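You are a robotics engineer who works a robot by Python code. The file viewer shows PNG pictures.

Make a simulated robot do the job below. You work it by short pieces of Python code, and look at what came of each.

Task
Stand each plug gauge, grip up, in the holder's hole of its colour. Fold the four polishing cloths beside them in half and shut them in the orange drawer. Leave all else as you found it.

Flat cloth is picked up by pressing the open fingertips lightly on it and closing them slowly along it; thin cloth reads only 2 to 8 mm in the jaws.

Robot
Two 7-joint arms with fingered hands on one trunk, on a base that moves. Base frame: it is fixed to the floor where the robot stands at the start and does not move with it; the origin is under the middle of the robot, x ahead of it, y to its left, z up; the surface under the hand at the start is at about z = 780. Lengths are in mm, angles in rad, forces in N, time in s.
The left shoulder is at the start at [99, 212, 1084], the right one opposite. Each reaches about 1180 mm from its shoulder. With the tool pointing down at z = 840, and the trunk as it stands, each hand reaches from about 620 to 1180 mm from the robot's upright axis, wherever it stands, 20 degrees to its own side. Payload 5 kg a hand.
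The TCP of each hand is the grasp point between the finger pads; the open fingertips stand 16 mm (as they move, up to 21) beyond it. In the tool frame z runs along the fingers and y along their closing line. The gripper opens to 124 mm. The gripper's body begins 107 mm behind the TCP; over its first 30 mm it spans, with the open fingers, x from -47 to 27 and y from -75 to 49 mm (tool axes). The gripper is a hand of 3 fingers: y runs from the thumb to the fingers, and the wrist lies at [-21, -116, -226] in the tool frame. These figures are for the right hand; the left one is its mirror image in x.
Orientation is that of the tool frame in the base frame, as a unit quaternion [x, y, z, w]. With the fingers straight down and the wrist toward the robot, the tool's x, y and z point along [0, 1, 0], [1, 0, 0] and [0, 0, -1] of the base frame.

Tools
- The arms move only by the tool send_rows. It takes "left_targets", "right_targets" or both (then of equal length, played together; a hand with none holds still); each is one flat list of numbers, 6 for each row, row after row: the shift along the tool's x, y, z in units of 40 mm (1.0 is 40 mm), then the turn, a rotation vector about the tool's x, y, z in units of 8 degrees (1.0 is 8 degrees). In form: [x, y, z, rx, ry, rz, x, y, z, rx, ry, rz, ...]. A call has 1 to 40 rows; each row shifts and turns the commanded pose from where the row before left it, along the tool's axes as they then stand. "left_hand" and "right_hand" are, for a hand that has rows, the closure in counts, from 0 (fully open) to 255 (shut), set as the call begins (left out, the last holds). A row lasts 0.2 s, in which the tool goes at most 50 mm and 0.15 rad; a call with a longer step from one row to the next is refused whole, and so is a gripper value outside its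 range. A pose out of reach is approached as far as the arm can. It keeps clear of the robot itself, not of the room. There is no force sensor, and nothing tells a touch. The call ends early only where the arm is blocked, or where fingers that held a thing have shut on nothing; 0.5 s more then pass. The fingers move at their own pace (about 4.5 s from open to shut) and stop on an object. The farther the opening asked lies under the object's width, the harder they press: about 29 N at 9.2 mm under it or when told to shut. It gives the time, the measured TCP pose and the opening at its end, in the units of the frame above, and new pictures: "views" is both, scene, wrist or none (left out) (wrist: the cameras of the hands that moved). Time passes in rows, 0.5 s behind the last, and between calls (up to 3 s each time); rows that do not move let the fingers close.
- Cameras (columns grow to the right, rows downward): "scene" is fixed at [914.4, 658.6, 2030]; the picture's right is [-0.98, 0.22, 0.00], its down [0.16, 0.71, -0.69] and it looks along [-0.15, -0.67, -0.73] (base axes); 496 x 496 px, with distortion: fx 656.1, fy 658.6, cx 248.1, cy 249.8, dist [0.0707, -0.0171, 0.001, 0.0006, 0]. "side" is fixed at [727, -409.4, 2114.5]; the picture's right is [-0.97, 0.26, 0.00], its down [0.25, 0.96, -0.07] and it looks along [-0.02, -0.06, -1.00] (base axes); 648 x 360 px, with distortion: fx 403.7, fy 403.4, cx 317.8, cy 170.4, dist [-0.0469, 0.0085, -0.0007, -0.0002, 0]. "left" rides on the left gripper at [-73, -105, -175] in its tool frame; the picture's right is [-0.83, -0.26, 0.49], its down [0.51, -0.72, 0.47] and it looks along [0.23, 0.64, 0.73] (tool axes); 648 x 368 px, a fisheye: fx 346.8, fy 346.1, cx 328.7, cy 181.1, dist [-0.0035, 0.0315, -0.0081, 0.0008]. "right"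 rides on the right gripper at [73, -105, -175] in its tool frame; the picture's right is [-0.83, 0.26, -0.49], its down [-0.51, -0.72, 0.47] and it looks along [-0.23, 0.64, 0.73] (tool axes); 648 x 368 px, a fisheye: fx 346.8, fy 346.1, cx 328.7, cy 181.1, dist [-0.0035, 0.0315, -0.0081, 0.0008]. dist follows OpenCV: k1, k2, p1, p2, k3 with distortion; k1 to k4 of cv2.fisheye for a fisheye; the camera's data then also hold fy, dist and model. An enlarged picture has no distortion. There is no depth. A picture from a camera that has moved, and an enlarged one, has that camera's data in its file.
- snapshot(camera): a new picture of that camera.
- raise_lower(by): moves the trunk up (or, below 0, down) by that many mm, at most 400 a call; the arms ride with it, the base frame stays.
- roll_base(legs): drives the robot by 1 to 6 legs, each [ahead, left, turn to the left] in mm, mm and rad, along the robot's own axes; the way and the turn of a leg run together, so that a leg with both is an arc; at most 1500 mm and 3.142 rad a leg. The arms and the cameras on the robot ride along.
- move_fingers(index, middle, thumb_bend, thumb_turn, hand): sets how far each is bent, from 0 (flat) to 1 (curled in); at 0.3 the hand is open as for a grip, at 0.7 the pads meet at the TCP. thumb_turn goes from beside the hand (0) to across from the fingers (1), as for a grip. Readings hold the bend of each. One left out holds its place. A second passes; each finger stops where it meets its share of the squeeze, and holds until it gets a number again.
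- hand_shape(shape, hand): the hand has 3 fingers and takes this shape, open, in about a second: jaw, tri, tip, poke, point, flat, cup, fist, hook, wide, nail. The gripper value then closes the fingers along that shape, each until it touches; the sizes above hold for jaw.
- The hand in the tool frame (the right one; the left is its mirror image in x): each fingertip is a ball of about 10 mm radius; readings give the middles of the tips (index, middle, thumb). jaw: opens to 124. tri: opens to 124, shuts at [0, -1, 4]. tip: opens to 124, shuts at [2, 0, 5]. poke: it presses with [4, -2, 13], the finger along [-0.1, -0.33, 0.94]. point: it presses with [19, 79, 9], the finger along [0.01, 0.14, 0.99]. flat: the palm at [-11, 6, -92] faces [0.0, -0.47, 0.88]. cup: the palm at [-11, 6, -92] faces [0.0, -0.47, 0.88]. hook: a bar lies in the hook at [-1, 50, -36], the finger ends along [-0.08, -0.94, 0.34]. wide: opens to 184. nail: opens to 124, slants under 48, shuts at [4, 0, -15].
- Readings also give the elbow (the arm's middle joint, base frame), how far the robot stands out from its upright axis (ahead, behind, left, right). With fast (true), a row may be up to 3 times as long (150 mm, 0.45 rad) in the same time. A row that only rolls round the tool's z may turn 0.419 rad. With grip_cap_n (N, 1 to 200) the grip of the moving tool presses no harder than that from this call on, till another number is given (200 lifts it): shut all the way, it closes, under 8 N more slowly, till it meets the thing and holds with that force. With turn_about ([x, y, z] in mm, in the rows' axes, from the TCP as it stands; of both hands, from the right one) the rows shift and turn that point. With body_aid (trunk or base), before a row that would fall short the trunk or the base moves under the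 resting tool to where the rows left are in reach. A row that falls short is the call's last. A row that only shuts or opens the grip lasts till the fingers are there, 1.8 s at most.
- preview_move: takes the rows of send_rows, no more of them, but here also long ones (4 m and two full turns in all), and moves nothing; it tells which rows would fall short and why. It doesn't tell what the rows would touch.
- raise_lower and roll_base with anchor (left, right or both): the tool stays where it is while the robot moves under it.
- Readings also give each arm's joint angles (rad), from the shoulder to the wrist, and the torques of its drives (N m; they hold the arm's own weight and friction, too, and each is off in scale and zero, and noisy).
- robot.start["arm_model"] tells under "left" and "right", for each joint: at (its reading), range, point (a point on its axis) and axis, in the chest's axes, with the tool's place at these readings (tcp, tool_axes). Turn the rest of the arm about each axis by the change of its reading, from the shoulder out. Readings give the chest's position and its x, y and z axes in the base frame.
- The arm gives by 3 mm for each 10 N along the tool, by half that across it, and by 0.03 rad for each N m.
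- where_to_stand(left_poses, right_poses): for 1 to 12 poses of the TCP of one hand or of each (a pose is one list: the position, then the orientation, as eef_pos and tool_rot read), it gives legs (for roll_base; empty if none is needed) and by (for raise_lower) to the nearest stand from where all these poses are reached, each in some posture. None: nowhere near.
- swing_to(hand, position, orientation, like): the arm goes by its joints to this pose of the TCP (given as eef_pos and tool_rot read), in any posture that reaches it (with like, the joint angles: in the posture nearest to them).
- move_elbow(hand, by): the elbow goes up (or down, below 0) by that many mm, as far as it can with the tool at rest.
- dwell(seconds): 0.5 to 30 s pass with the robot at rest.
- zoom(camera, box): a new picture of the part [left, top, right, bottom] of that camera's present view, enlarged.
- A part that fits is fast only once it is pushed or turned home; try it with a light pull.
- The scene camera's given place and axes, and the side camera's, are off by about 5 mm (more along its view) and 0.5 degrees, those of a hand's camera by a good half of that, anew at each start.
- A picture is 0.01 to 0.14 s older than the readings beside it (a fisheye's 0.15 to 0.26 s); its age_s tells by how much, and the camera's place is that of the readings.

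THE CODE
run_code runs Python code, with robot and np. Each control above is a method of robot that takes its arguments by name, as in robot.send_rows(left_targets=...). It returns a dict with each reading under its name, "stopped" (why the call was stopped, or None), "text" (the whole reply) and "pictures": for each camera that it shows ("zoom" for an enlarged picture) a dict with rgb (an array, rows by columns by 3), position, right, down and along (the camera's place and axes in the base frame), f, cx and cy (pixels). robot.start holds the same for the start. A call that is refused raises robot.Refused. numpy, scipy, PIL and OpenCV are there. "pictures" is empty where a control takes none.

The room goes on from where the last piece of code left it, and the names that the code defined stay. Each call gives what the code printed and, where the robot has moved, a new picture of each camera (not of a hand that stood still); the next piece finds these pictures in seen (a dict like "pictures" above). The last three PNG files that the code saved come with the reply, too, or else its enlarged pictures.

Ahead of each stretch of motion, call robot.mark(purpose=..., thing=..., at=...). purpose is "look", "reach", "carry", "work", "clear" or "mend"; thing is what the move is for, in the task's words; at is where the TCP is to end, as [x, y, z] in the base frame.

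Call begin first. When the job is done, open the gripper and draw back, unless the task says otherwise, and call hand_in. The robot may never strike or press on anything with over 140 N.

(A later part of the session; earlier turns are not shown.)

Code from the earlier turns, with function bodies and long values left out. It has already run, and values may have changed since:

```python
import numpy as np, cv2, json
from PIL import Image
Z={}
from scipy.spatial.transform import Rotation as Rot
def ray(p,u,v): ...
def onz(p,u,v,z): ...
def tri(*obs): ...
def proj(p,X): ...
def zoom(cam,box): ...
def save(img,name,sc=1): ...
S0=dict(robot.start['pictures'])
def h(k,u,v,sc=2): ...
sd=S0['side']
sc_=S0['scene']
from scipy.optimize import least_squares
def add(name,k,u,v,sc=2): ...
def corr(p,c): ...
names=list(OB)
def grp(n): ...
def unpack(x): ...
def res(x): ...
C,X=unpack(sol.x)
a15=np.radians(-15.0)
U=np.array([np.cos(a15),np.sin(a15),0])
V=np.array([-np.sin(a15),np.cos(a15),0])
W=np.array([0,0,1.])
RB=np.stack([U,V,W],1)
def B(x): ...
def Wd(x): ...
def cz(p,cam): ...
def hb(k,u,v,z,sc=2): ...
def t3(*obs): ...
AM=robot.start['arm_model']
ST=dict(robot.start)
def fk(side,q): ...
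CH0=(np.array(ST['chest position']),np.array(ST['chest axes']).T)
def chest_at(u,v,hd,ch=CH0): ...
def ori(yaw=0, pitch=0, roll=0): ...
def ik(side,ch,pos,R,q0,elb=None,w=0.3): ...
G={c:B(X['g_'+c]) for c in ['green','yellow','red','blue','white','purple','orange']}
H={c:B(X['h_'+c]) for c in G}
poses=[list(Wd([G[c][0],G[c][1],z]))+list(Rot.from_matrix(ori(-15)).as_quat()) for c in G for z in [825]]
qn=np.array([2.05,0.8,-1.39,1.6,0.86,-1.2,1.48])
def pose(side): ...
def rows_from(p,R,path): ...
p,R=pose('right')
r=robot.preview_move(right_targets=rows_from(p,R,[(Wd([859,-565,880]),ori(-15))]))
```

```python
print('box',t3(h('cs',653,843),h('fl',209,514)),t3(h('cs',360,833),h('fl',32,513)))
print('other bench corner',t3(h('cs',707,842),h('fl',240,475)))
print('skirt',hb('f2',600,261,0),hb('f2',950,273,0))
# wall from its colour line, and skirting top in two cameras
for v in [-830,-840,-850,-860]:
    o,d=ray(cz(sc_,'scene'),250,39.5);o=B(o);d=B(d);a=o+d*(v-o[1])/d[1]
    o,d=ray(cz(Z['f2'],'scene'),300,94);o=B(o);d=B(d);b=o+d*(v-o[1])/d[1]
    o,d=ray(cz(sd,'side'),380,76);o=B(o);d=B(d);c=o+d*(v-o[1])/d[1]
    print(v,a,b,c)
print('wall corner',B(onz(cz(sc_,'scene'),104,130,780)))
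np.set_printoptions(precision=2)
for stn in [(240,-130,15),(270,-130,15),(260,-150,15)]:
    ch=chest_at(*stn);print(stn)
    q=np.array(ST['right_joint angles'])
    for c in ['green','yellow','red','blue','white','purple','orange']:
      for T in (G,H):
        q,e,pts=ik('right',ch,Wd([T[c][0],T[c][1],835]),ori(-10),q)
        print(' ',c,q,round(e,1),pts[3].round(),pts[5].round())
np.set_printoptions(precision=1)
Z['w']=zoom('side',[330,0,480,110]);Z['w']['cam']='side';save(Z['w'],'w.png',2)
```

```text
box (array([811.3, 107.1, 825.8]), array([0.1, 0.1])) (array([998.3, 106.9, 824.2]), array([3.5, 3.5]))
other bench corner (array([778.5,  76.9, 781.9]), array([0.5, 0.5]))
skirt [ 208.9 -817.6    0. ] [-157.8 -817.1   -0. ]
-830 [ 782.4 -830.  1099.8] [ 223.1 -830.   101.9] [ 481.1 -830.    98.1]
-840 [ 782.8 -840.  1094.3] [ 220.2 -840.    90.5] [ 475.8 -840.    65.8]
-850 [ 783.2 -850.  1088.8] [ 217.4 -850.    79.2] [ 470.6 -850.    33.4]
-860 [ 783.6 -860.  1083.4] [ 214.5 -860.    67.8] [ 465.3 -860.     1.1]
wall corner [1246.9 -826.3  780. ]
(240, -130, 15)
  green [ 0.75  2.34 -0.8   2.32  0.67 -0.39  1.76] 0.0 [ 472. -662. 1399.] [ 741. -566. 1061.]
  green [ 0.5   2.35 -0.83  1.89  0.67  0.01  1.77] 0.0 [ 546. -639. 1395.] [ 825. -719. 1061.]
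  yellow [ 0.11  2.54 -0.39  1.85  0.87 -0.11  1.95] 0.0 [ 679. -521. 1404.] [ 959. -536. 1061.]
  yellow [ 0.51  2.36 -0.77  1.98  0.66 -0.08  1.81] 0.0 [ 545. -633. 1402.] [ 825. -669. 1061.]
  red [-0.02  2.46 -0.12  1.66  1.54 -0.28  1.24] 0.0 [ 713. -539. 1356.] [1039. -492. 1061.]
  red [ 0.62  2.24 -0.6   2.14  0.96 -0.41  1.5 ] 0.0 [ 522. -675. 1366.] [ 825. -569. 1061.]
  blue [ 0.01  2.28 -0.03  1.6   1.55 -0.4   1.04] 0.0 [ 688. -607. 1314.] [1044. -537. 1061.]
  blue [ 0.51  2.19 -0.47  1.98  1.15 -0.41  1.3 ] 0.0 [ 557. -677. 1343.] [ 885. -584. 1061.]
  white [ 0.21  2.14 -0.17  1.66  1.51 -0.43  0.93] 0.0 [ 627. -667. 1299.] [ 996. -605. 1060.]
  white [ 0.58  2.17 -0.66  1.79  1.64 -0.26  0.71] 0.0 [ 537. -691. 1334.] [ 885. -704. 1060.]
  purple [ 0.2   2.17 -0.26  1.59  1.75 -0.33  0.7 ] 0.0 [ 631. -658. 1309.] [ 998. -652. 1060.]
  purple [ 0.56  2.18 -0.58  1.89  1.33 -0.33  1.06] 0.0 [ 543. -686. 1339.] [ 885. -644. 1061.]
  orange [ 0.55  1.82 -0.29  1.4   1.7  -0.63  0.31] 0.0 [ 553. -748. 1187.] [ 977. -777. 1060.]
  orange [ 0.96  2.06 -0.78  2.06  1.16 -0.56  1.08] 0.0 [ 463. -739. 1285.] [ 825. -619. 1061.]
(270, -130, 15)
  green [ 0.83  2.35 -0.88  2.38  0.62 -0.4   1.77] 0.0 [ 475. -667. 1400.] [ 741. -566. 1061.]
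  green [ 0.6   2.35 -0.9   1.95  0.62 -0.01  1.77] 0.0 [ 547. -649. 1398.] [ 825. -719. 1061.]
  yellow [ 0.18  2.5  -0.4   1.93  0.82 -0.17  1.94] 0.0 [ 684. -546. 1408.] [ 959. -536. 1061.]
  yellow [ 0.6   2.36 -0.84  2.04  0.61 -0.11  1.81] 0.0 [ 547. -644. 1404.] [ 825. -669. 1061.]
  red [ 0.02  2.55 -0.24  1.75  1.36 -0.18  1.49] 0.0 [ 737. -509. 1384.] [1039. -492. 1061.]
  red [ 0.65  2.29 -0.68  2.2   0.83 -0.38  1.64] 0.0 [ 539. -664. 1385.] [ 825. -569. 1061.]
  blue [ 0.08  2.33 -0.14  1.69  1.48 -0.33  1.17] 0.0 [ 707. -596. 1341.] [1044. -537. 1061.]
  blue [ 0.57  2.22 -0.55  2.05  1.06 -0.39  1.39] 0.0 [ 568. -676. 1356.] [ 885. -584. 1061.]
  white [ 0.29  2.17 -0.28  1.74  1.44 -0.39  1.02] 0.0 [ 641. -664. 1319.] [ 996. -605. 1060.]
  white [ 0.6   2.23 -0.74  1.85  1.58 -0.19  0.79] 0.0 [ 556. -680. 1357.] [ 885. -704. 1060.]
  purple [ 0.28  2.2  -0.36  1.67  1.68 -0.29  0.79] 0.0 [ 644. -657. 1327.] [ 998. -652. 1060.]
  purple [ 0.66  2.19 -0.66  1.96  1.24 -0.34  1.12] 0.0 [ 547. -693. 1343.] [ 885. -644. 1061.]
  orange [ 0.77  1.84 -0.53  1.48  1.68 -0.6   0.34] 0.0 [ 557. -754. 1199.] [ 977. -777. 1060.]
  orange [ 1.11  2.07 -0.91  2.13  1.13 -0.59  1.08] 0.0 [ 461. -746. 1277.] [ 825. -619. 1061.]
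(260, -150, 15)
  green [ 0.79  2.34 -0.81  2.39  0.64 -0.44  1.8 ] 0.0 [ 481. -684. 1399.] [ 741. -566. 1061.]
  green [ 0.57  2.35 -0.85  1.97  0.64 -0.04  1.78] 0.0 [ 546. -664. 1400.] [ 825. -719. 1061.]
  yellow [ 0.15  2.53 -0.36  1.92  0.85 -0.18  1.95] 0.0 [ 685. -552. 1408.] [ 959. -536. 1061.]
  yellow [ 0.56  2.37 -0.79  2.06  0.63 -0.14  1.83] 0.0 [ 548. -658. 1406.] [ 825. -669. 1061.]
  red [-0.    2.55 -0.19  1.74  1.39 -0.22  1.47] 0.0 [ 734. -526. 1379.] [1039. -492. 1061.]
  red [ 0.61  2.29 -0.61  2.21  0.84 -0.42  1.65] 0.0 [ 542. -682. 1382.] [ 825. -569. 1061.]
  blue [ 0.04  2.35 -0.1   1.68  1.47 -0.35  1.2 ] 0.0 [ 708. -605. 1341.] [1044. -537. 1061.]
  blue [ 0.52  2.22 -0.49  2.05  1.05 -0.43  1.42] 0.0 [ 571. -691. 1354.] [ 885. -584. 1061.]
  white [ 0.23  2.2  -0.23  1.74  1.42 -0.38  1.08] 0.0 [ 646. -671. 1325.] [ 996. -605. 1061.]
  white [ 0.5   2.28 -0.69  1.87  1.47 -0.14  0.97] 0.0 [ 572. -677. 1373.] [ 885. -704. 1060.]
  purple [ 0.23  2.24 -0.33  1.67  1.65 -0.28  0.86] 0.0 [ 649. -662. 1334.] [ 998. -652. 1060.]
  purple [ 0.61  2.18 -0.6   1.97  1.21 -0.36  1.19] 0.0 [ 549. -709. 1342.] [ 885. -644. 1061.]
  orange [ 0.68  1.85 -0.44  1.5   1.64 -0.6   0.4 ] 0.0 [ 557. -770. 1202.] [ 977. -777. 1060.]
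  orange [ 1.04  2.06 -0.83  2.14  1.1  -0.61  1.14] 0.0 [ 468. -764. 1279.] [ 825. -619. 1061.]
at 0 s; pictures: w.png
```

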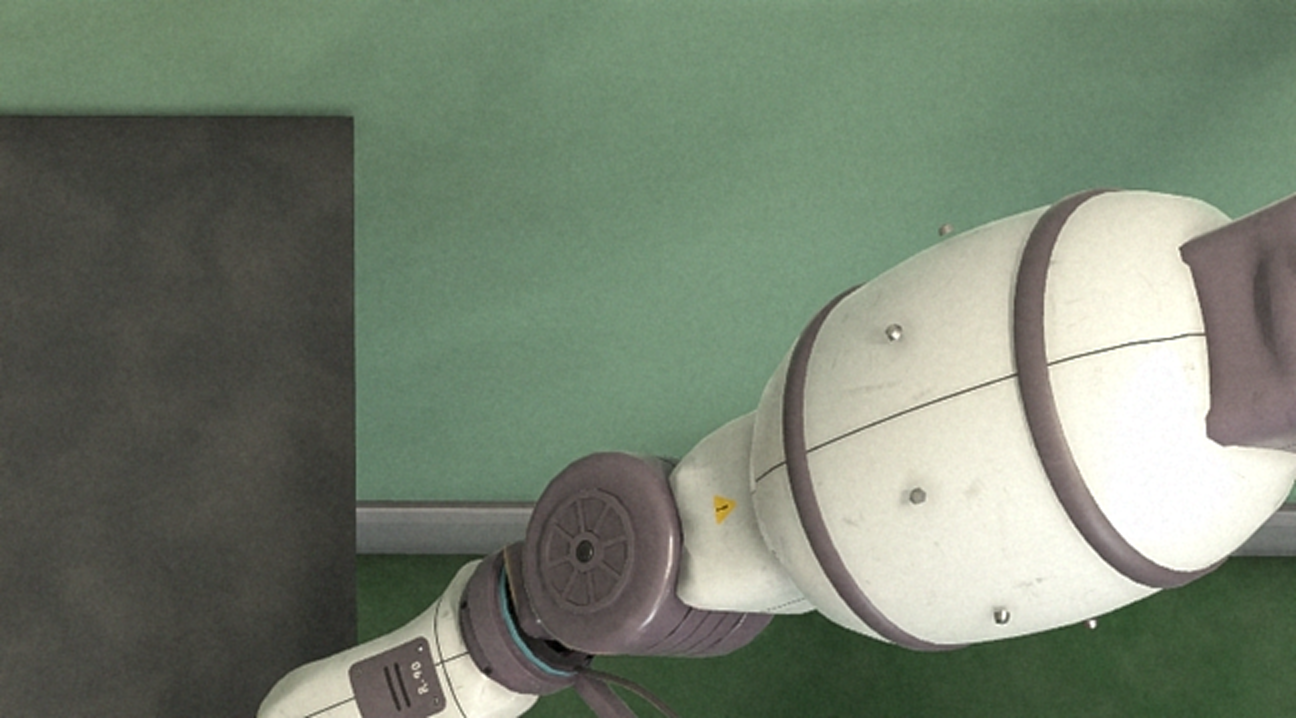

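```python
from scipy.spatial.transform import Slerp
from scipy.interpolate import PchipInterpolator
def upd(r):
    for k,v in r.items():
        if k not in('pictures',): ST[k]=v
    if r.get('stopped'): print('STOPPED',r['stopped'])
    return r
def show(sides=('right',)):
    for s in sides:
        p,R=pose(s);e=Rot.from_matrix(RB.T@R@ori().T@RB).as_euler('ZXY',degrees=True)
        print(s,'bench',B(p),'ypr',e*[1,1,-1],'gap',ST[s+'_finger_gap'],'elbow',B(ST[s+'_elbow']).round(),'q',ST[s+'_joint angles'],'tips',ST[s+'_fingertips'])
    print('t',ST['time'],'base',ST.get('robot x, y, heading'),'chest',ST.get('chest position'))
def curve(p0,R0,wps,n=None,step=35,rstep=6,ease=True):
    # wps: list of (bench pos, R or None); smooth path through them, eased at both ends
    Ps=[p0]+[Wd(w[0]) for w in wps];Rs=[R0]
    for w in wps: Rs.append(w[1] if w[1] is not None else Rs[-1])
    d=[max(np.linalg.norm(Ps[i+1]-Ps[i])/step,np.degrees(Rot.from_matrix(Rs[i].T@Rs[i+1]).magnitude())/rstep,1e-3) for i in range(len(wps))]
    s=np.concatenate([[0],np.cumsum(d)]);L=s[-1]
    if n is None: n=max(1,int(np.ceil(L*(1.25 if ease else 1))))
    t=np.arange(1,n+1)/n
    if ease and n>2:
        tt=np.linspace(0,1,401);vv=np.minimum(1,np.minimum(tt,1-tt)/0.25*0.75+0.25);cc=np.concatenate([[0],np.cumsum((vv[1:]+vv[:-1]))]);t=np.interp(t,tt,cc/cc[-1])
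    f=PchipInterpolator(s,np.array([B(x) for x in Ps]));sl=Slerp(s,Rot.from_matrix(np.array(Rs)))
    ss=np.clip(t*L,0,L)
    return [(Wd(f(x)),sl(x).as_matrix()) for x in ss]
def cnt(gap): return int(np.clip(round(255*(1-gap/124.)),0,255))
def go(right=None,left=None,rg=None,lg=None,n=None,step=35,rstep=6,hold=0,ease=True,prev=False,**kw):
    paths={}
    W_={'right':right,'left':left}
    for s,w in W_.items():
        if w is not None: paths[s]=curve(*pose(s),w,n,step,rstep,ease)
    N=max(len(p) for p in paths.values())
    a={}
    for s in paths:
        pth=curve(*pose(s),W_[s],N,step,rstep,ease);pth+= [pth[-1]]*hold
        a[s+'_targets']=rows_from(*pose(s),pth)
    if prev:
        r=robot.preview_move(**a);print(N,r['text']);return r
    if rg is not None: a['right_hand']=rg
    if lg is not None: a['left_hand']=lg
    return upd(robot.send_rows(**a,**kw))
def grip(rg=None,lg=None,n=1,**kw):
    a={}
    if rg is not None: a['right_hand']=rg;a['right_targets']=[0.]*6*n
    if lg is not None: a['left_hand']=lg;a['left_targets']=[0.]*6*n
    return upd(robot.send_rows(**a,**kw))
def mark(purpose,thing,at): robot.mark(purpose=purpose,thing=thing,at=[float(x) for x in Wd(at)])
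RG=ori(-10)
mark('reach','green plug gauge',[859,-565,890])
lp=B(pose('left')[0])
go(right=[([625,-462,895],RG)],left=[(lp+[0,0,30],None)],rg=cnt(40))
show(('right','left'))
d=Wd([245,-100,0])
r=upd(robot.roll_base(legs=[[float(d[0]),float(d[1]),0.]]))
show(('right','left'))
```

```text
right bench [ 625.  -462.   894.5] ypr [-10.    0.1   0.2] gap 42.2 elbow [ 219. -474. 1457.] q [0.726, 2.513, -0.819, 2.264, 0.834, -0.183, 1.676] tips [[8.4, 30.0, 5.4], [-15.3, 29.3, 4.6], [0.0, -32.2, 4.0]]
left bench [666.2 133.2 898.6] ypr [15.2  0.2 -0.2] gap 123.8 elbow [ 410.  534. 1039.] q [2.082, 0.499, -1.349, 2.1, 0.908, -1.74, 1.463] tips [[-9.5, 70.9, 4.2], [16.3, 71.9, 4.4], [-0.8, -71.5, 2.4]]
t 1.7 base [1.1, -3.0, -0.002] chest [83.3, -0.1, 1096.3]
right bench [ 872.7 -564.1  892.3] ypr [-9.9  0.1 -0.2] gap 39.6 elbow [ 466. -573. 1458.] q [0.721, 2.517, -0.819, 2.262, 0.836, -0.178, 1.674] tips [[8.4, 30.0, 5.4], [-14.7, 29.1, 5.1], [-0.2, -31.7, 4.5]]
left bench [913.8  31.4 897. ] ypr [15.2  0.4 -0.4] gap 123.8 elbow [ 654.  433. 1040.] q [2.082, 0.499, -1.347, 2.098, 0.909, -1.74, 1.463] tips [[-9.5, 70.9, 4.2], [16.3, 71.9, 4.4], [-0.8, -71.5, 2.4]]
t 3.6 base [211.1, -157.1, -0.002] chest [296.4, -163.1, 1096.0]
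at 4 s; pictures: scene, right, left, side
```

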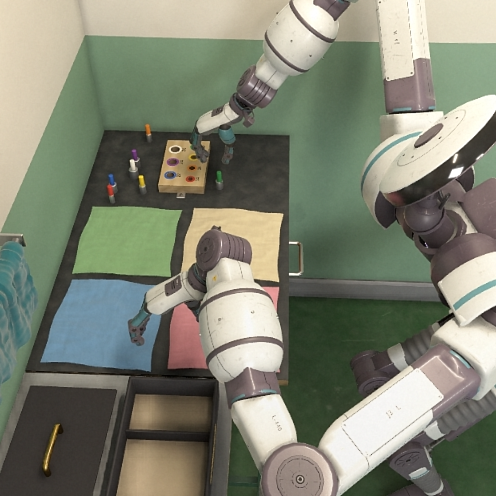

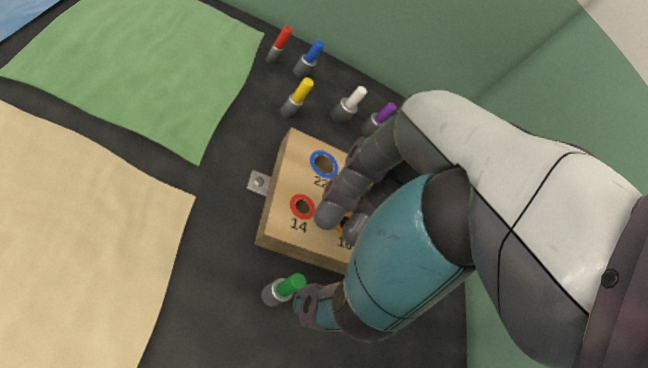

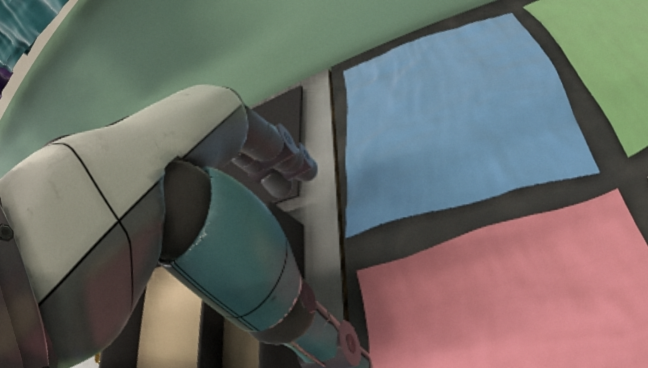

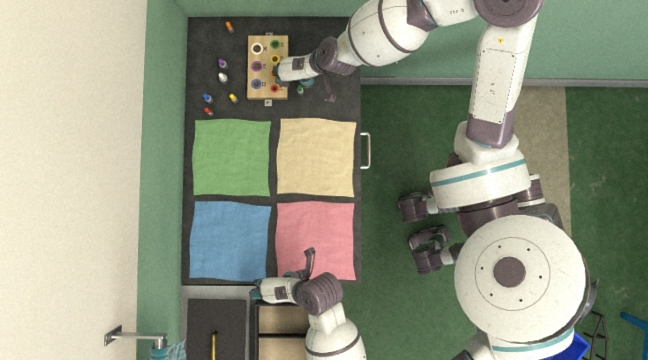

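```python
def zoomat(cam,pt,half,key=None):
    full=robot.snapshot(camera=cam)['pictures'][cam] if cam in('right','left') else S0[cam]
    u,v=proj(cz(full,cam),Wd(pt))[0]
    hy=half*(360/648 if cam=='side' else 1)
    Hh,Ww=full['rgb'].shape[:2]
    u=np.clip(u,half,Ww-half);v=np.clip(v,hy,Hh-hy)
    z=zoom(cam,[u-half,v-hy,u+half,v+hy]);z['cam']=cam
    if key: Z[key]=z
    return z
def tips(side='right',off=np.zeros(3)):
    p,R=pose(side);return [p+off+R@np.array(t) for t in ST[side+'_fingertips']]
def draw(z,pts,name,sc=2,rad=None,c=None,col=(255,0,255)):
    img=cv2.resize(z['rgb'].astype(np.uint8),None,fx=sc,fy=sc,interpolation=cv2.INTER_CUBIC)
    q=corr(z,c) if c is not None else cz(z,z['cam'])
    for x in pts:
        u,v=(proj(q,x)[0]+0.5)*sc-0.5
        cv2.drawMarker(img,(int(round(u)),int(round(v))),col,cv2.MARKER_CROSS,8,1)
        if rad:
            dd=(x-q['position'])@q['along'];cv2.circle(img,(int(round(u)),int(round(v))),int(round(rad*q['f']/dd*sc)),col,1,cv2.LINE_AA)
    Image.fromarray(img).save(name)
zoomat('scene',[872,-564,890],41.5,'t1');zoomat('side',[872,-564,890],54,'t2')
Z['t3']=zoom('right',[180,10,500,330]);Z['t3']['cam']='right'
draw(Z['t1'],tips(),'t1.png',rad=10);draw(Z['t2'],tips(),'t2.png',rad=10);draw(Z['t3'],tips(),'t3.png',rad=10)
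```

```text
at 4 s; pictures: t1.png, t2.png, t3.png
```

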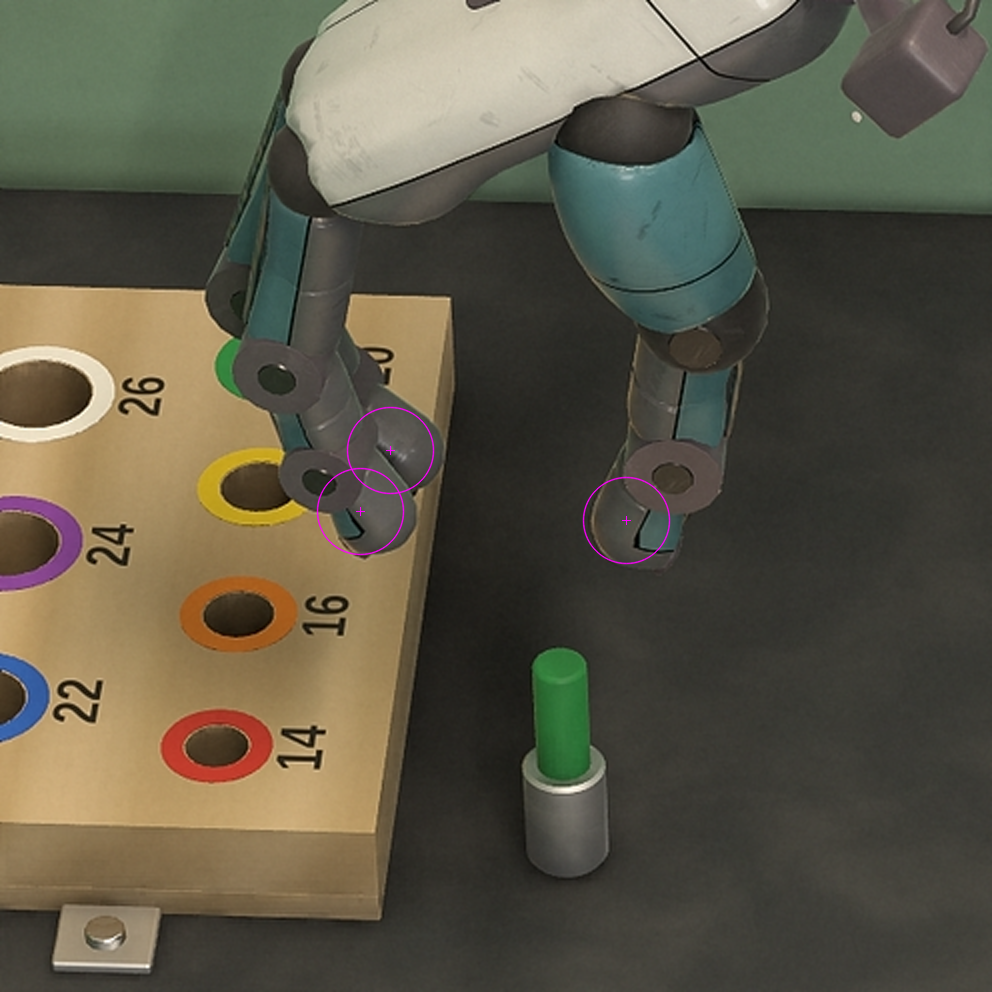

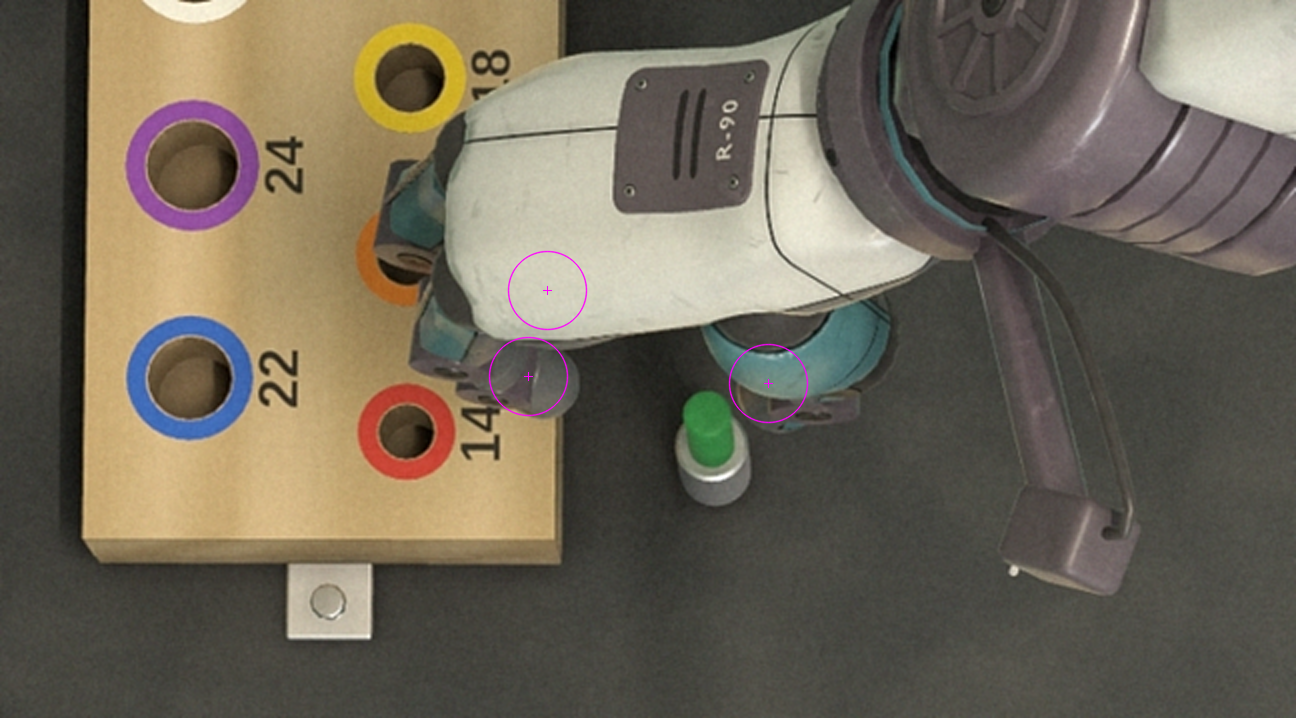

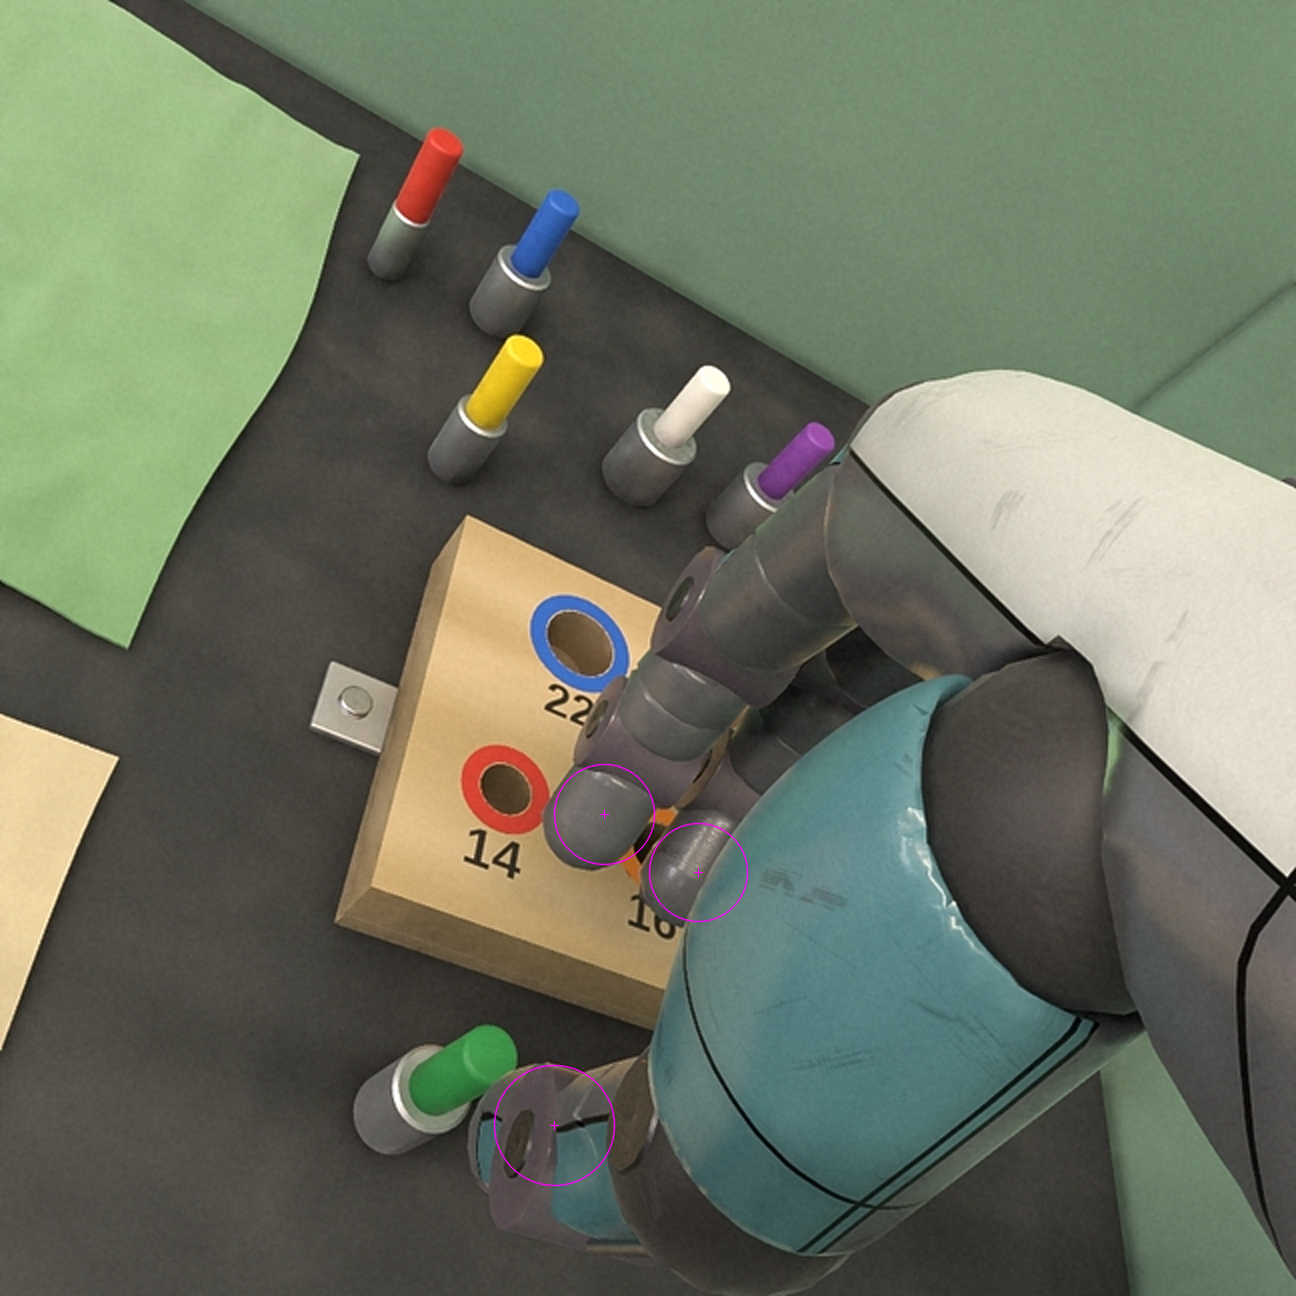

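```python
def pnp(z,obs,sc=2,prior=(5,0.01)):
    def f(c):
        q=corr(z,c);r=[]
        for x,(u,v) in obs: r+=list(proj(q,x)[0]-((np.array([u,v])+0.5)/sc-0.5))
        return r+list(c[:3]/prior[0]*0.5)+list(c[3:]/prior[1]*0.5)
    s=least_squares(f,np.zeros(6),x_scale=[1,1,1,.003,.003,.003]);return s.x,s.fun[:-6]
obs=[(X['g_red'],(445,142)),(X['g_blue'],(561,205)),(X['g_yellow'],(523,352)),(X['g_white'],(712,381)),(X['g_purple'],(817,438)),(X['g_green'],(490,1050)),(X['h_blue'],(580,644)),(X['h_red'],(506,789)),(X['c4'],(468,516)),(X['c3'],(372,886)),(X['c3b'],(336,921))]
c,r=pnp(Z['t3'],obs);print(c[:3],c[3:]*1e3,r)
q=corr(Z['t3'],c)
def hp(k,u,v,q=None,sc=2): 
    p,a,b=h(k,u,v,sc);return (q if q is not None else cz(p,p['cam']),a,b)
xi,r=tri(hp('t1',372,508),hp('t2',540,380),hp('t3',596,818,q));print(B(xi-tips()[0]),r)
xm,r=tri(hp('t1',399,447),hp('t3',691,873,q));print(B(xm-tips()[1]),r)
print(B(c[:3]))
# gauge shape
for z_ in [807,808,809,810]: print(z_,hb('t1',565,768,z_))
print(hb('t1',567,850,780),hb('t1',559,665,839),hb('t1',559,665,840))
```

```text
[-7.7  9.1  5.4] [-3.8  2.   0.1] [ 0.2  1.2  0.7 -0.1  0.3  0.4  0.1 -0.2 -0.1 -0.7  0.5  0.9 -0.4 -0.6 -0.3 -0.6 -0.8 -0.5 -0.1 -0.3 -0.2  0.3]
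[-4.  -1.  -3.4] [3.169339814702855, 1.479541021211455, 3.395233560530682]
[-3.3 -3.9 -5. ] [2.907656999612102, 2.907656999612076]
[-9.8  6.8  5.4]
807 [ 858.9 -564.8  807. ]
808 [ 858.7 -563.7  808. ]
809 [ 858.6 -562.5  809. ]
810 [ 858.5 -561.3  810. ]
[ 859.3 -566.   780. ] [ 859.2 -564.8  839. ] [ 859.1 -563.6  840. ]
at 4 s; pictures: none, as the robot has not moved
```

```python
r=robot.snapshot(camera='right');print(r['text']);pp=r['pictures']['right']
np.set_printoptions(precision=4)
print({a:b for a,b in pp.items() if a!='rgb'});print({a:b for a,b in Z['t3'].items() if a!='rgb'})
p,R=pose('right');print(R.T@(pp['position']-p),R.T@pp['along'],R.T@pp['right'])
p0=S0['right'];R0=Rot.from_quat(robot.start['right_tool_rot']).as_matrix();print(R0.T@(p0['position']-robot.start['right_eef_pos']),R0.T@p0['along'],R0.T@p0['right'])
np.set_printoptions(precision=1)
obs2=obs+[(X['Gfr'],(359,154)),(X['Gnr'],(129,649)),(X['Yfr'],(119,758))]
c,r=pnp(Z['t3'],obs2,prior=(50,0.1));print(B(c[:3]),c[3:]*1e3,r)
draw(Z['t3'],[x for x,_ in obs2],'t3.png',c=c)
```

```text
taken
{'position': array([ 632. , -661.1, 1068. ]), 'right': array([-0.1117, -0.8644,  0.4902]), 'down': array([-0.8697, -0.1536, -0.4691]), 'along': array([ 0.4809, -0.4787, -0.7347]), 'f': 346.8, 'cx': 328.7, 'cy': 181.1, 'fy': 346.1, 'dist': array([-0.0035,  0.0315, -0.0081,  0.0008]), 'model': 'fisheye', 'age_s': 0.208}
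{'position': array([ 632. , -661.1, 1068. ]), 'right': array([-0.1117, -0.8644,  0.4902]), 'down': array([-0.8697, -0.1536, -0.4691]), 'along': array([ 0.4809, -0.4787, -0.7347]), 'f': 593.2, 'cx': 297.2, 'cy': 350.0, 'age_s': 0.208, 'cam': 'right'}
[  72.4978 -105.7474 -175.1889] [-0.2332  0.6403  0.732 ] [-0.83    0.2611 -0.4929]
[  72.7007 -105.9061 -175.1   ] [-0.232   0.6399  0.7327] [-0.8306  0.2619 -0.4916]
[-9.3  6.6  6. ] [-1.9  3.  -0.5] [ 0.   1.2  0.6 -0.2  0.2  0.5  0.1 -0.3 -0.  -0.9  0.2  1.3 -0.5 -0.5 -0.3 -0.4 -0.9 -0.4 -0.2  0.1 -0.2  0.5 -0.3  0.5  0.1 -2.   1.   0.3]
at 4 s; pictures: t3.png
```

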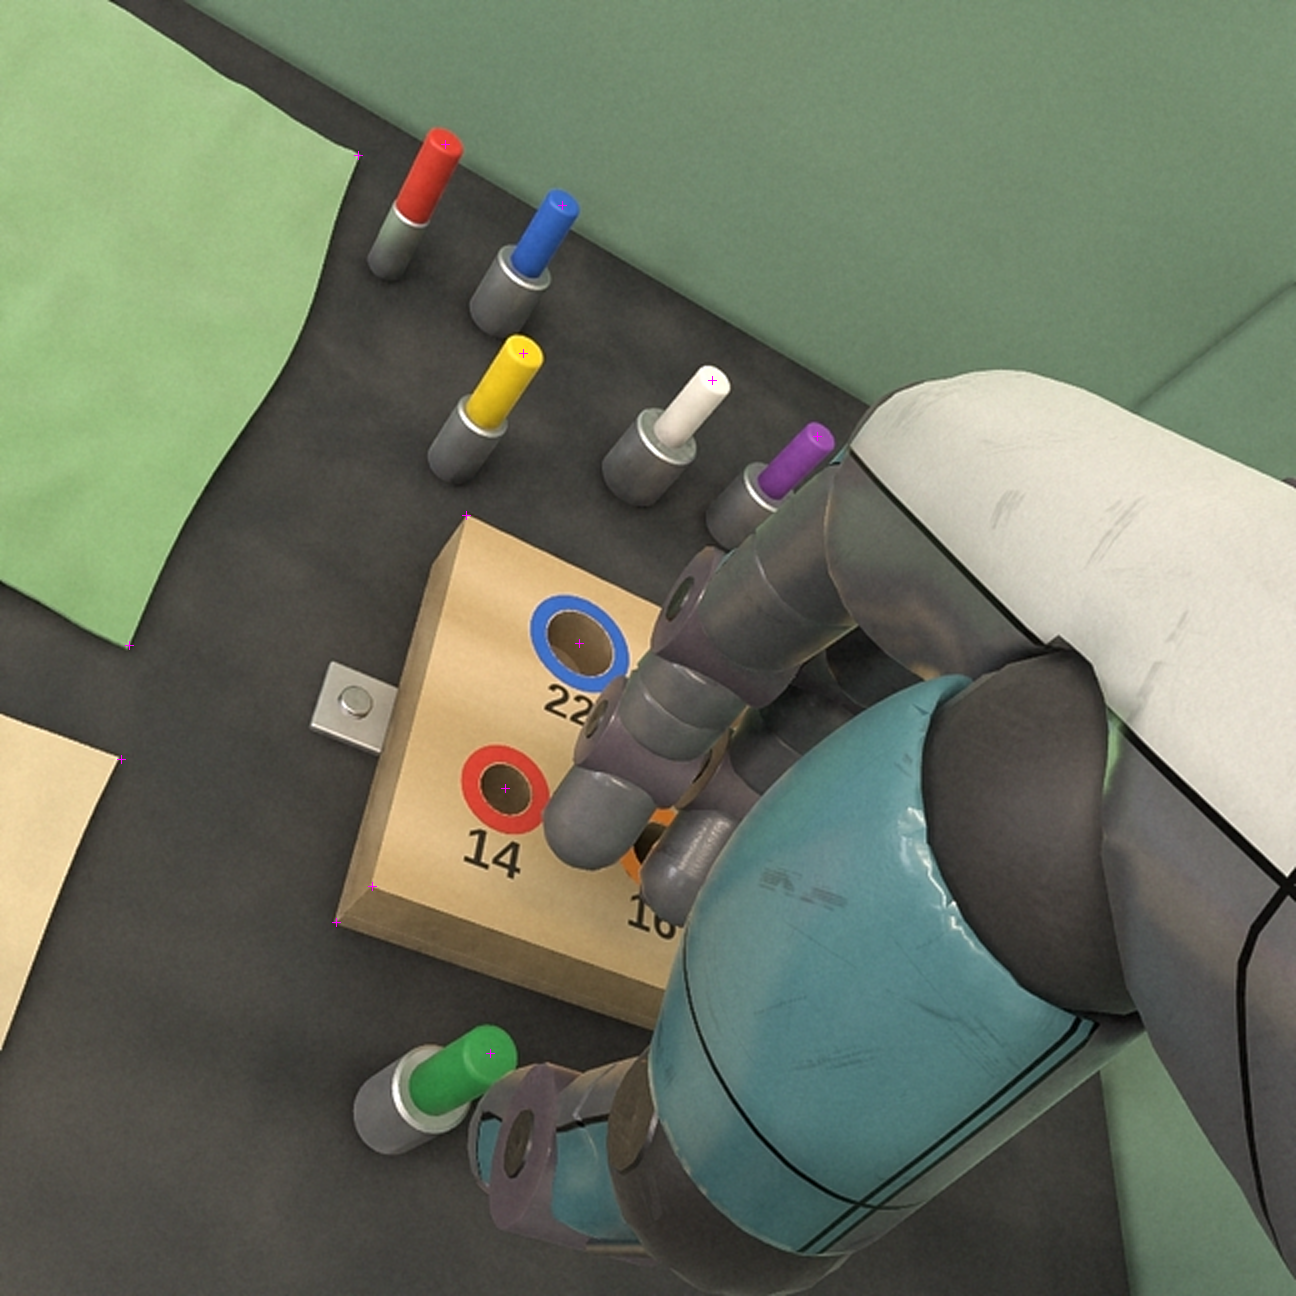

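```python
def remap_to(z,full,Wn=None):
    Hh,Ww=z['rgb'].shape[:2]
    uu,vv=np.meshgrid(np.arange(Ww),np.arange(Hh))
    d=((uu-z['cx'])/z['f'])[...,None]*z['right']+((vv-z['cy'])/z['f'])[...,None]*z['down']+z['along']
    m=proj(full,d.reshape(-1,3)*100+full['position']).reshape(Hh,Ww,2).astype(np.float32)
    return cv2.remap(full['rgb'].astype(np.uint8),m[...,0],m[...,1],cv2.INTER_CUBIC)
a=remap_to(Z['t3'],pp);b=Z['t3']['rgb'].astype(np.uint8)
save(np.hstack([a,b]),'cmp.png')
wm=np.eye(2,3,dtype=np.float32)
cc,wm=cv2.findTransformECC(cv2.cvtColor(a,cv2.COLOR_RGB2GRAY)[60:600],cv2.cvtColor(b,cv2.COLOR_RGB2GRAY)[60:600],wm,cv2.MOTION_AFFINE)
print(cc,wm.tolist())
def pnpf(z,obs,sc=2):
    def f(c):
        q=corr(z,c[:6]);q['f']=z['f']*(1+c[6]);r=[]
        for x,(u,v) in obs: r+=list(proj(q,x)[0]-((np.array([u,v])+0.5)/sc-0.5))
        return r
    s=least_squares(f,np.zeros(7),x_scale=[1,1,1,.003,.003,.003,.003]);return s.x,s.fun
c7,r=pnpf(Z['t3'],obs2);print(B(c7[:3]),c7[3:]*1e3,r)
```

```text
0.9945146323077394 [[1.000533103942871, -0.00036571506643667817, 0.8616504669189453], [5.54575672140345e-05, 0.999181866645813, 1.0365480184555054]]
[-12.9   7.8   9.2] [-2.1  0.4  1.3 15.5] [-0.1  1.1  0.6 -0.3  0.2  0.6  0.3 -0.2  0.4 -0.8  0.3  0.6 -0.5 -0.2 -0.4 -0.1 -1.  -0.2 -0.2  0.  -0.3  0.7 -0.7  0.2  0.1 -1.9  1.1  0.3]
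at 4 s; pictures: cmp.png
```

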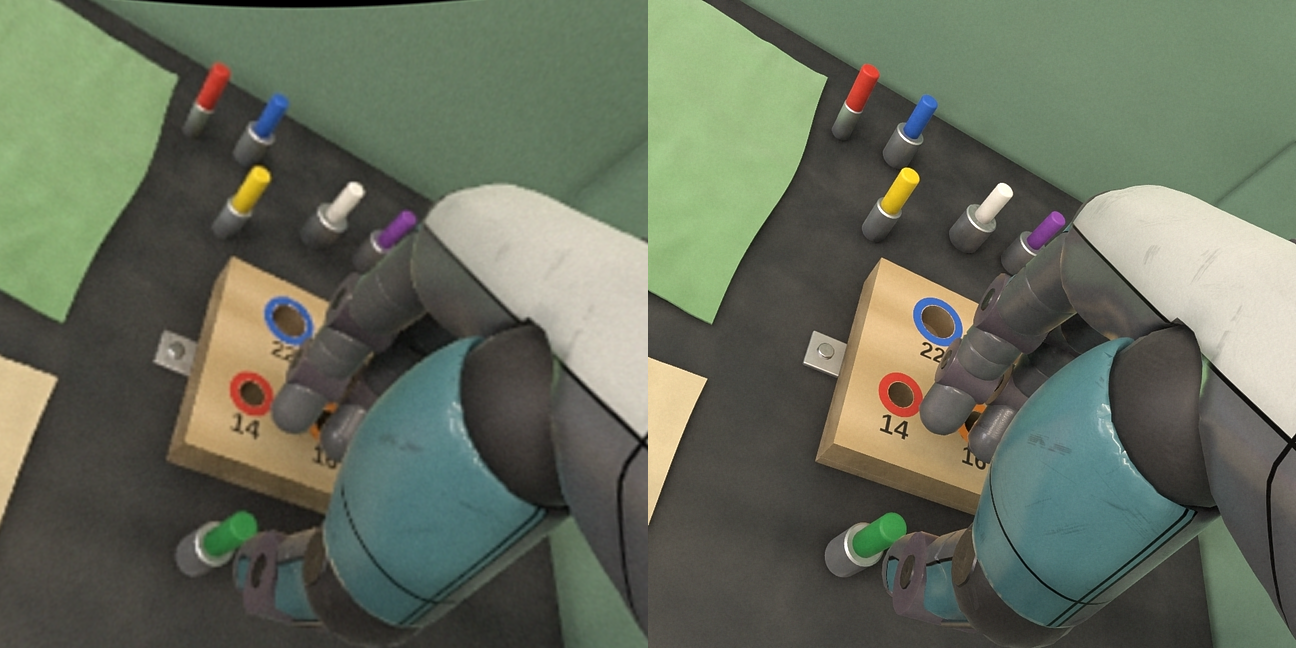

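```python
q=corr(Z['t3'],c)
xi,r=tri(hp('t1',372,508),hp('t2',540,380));print(B(xi),B(xi-tips()[0]),r,proj(q,xi)*2+.5)
# other features: index joints' side discs
for n,a,b in [('distal disc',(320,482),(596,720)),('mid disc',(277,376),(680,598)),('thumb disc',(672,479),(519,1143)),('thumb disc2',(695,349),(634,1120))]:
    x,r=tri(hp('t1',*a),hp('t3',*b,q));p,R=pose('right');print(n,B(x),R.T@(x-p),r)
x,r=tri(hp('t1',857,117),hp('t2',1014,571));print('led',B(x),r,B(x-pp['position']))
for k in ['t1','t2']: print(k,Z[k]['f'],Z[k]['cx'],Z[k]['cy'])
for k,n,uv in [('t1','h_red',(216,746)),('t1','h_orange',(238,613)),('t1','g_green',(559,665)),('t2','h_red',(406,431)),('t2','h_blue',(190,377)),('t2','g_green',(707,414))]:
    print(k,n,proj(cz(Z[k],Z[k]['cam']),X[n])*2+.5,uv)
```

```text
[ 900.5 -559.3  889.1] [-3.2  1.7  2.3] [0.22735358301443553, 0.22735358301438044] [[606.3 785.8]]
distal disc [ 910.1 -552.1  899.4] [18.3 34.7 -7.2] [2.636577111390231, 2.636577111389613]
mid disc [ 918.6 -550.4  931.2] [ 21.5  42.7 -39. ] [2.128498486843651, 2.128498486843555]
thumb disc [ 825.6 -544.3  909.6] [ 11.5 -49.9 -17.1] [4.285153394734198, 4.2851533947341265]
thumb disc2 [ 819.9 -541.8  948.3] [ 13.  -56.1 -55.8] [3.9575296361273704, 3.9575296361272922]
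led [ 782.2 -464.5 1071. ] [0.08231597018156632, 0.08231597018173711] [ 0.6 10.5  3. ]
t1 3923.5 454.0 794.4
t2 2397.2 460.6 703.7
t1 h_red [[216.8 745.9]] (216, 746)
t1 h_orange [[238.6 614.1]] (238, 613)
t1 g_green [[559.9 665.7]] (559, 665)
t2 h_red [[407. 431.]] (406, 431)
t2 h_blue [[190.4 377.1]] (190, 377)
t2 g_green [[707.7 413.3]] (707, 414)
at 4 s; pictures: none, as the robot has not moved
```

```python
OFF=np.array([-3.0,1.7,2.3])   # true - told, bench axes
ROD=np.array([-3.,1.,0])
def tcp_for(uv,z,R,rod=None,off=None):
    rod=ROD if rod is None else rod;off=OFF if off is None else off
    return np.array([uv[0],uv[1],z])-B(R@rod)-off
t=tcp_for(G['green'],828,RG);print(t)
mark('reach','green plug gauge',t)
go(right=[(t+[0,0,35],RG),(t,RG)],step=20,rg=cnt(34));show()
def look3(pt,tipsdraw=True,half=41.5):
    zoomat('scene',pt,half,'t1');zoomat('side',pt,half*1.3,'t2')
    Z['t3']=zoom('right',[210,130,430,350]);Z['t3']['cam']='right'
    tp=tips(off=Wd(OFF)) if tipsdraw else []
    draw(Z['t1'],tp,'t1.png',rad=10);draw(Z['t2'],tp,'t2.png',rad=10);draw(Z['t3'],[],'t3.png')
look3([872,-564,830])
```

```text
[ 861.6 -563.3  825.7]
right bench [ 859.7 -561.5  827.8] ypr [-9.9  0.1  0.1] gap 34.7 elbow [ 459. -650. 1383.] q [0.824, 2.306, -0.881, 2.288, 0.696, -0.367, 1.665] tips [[8.9, 26.6, 5.3], [-15.2, 27.2, 5.3], [0.3, -27.5, 2.6]]
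t 5.0 base [211.1, -157.1, -0.002] chest [293.8, -161.2, 1096.4]
at 5 s; pictures: scene, right, side, t1.png, t2.png, t3.png
```

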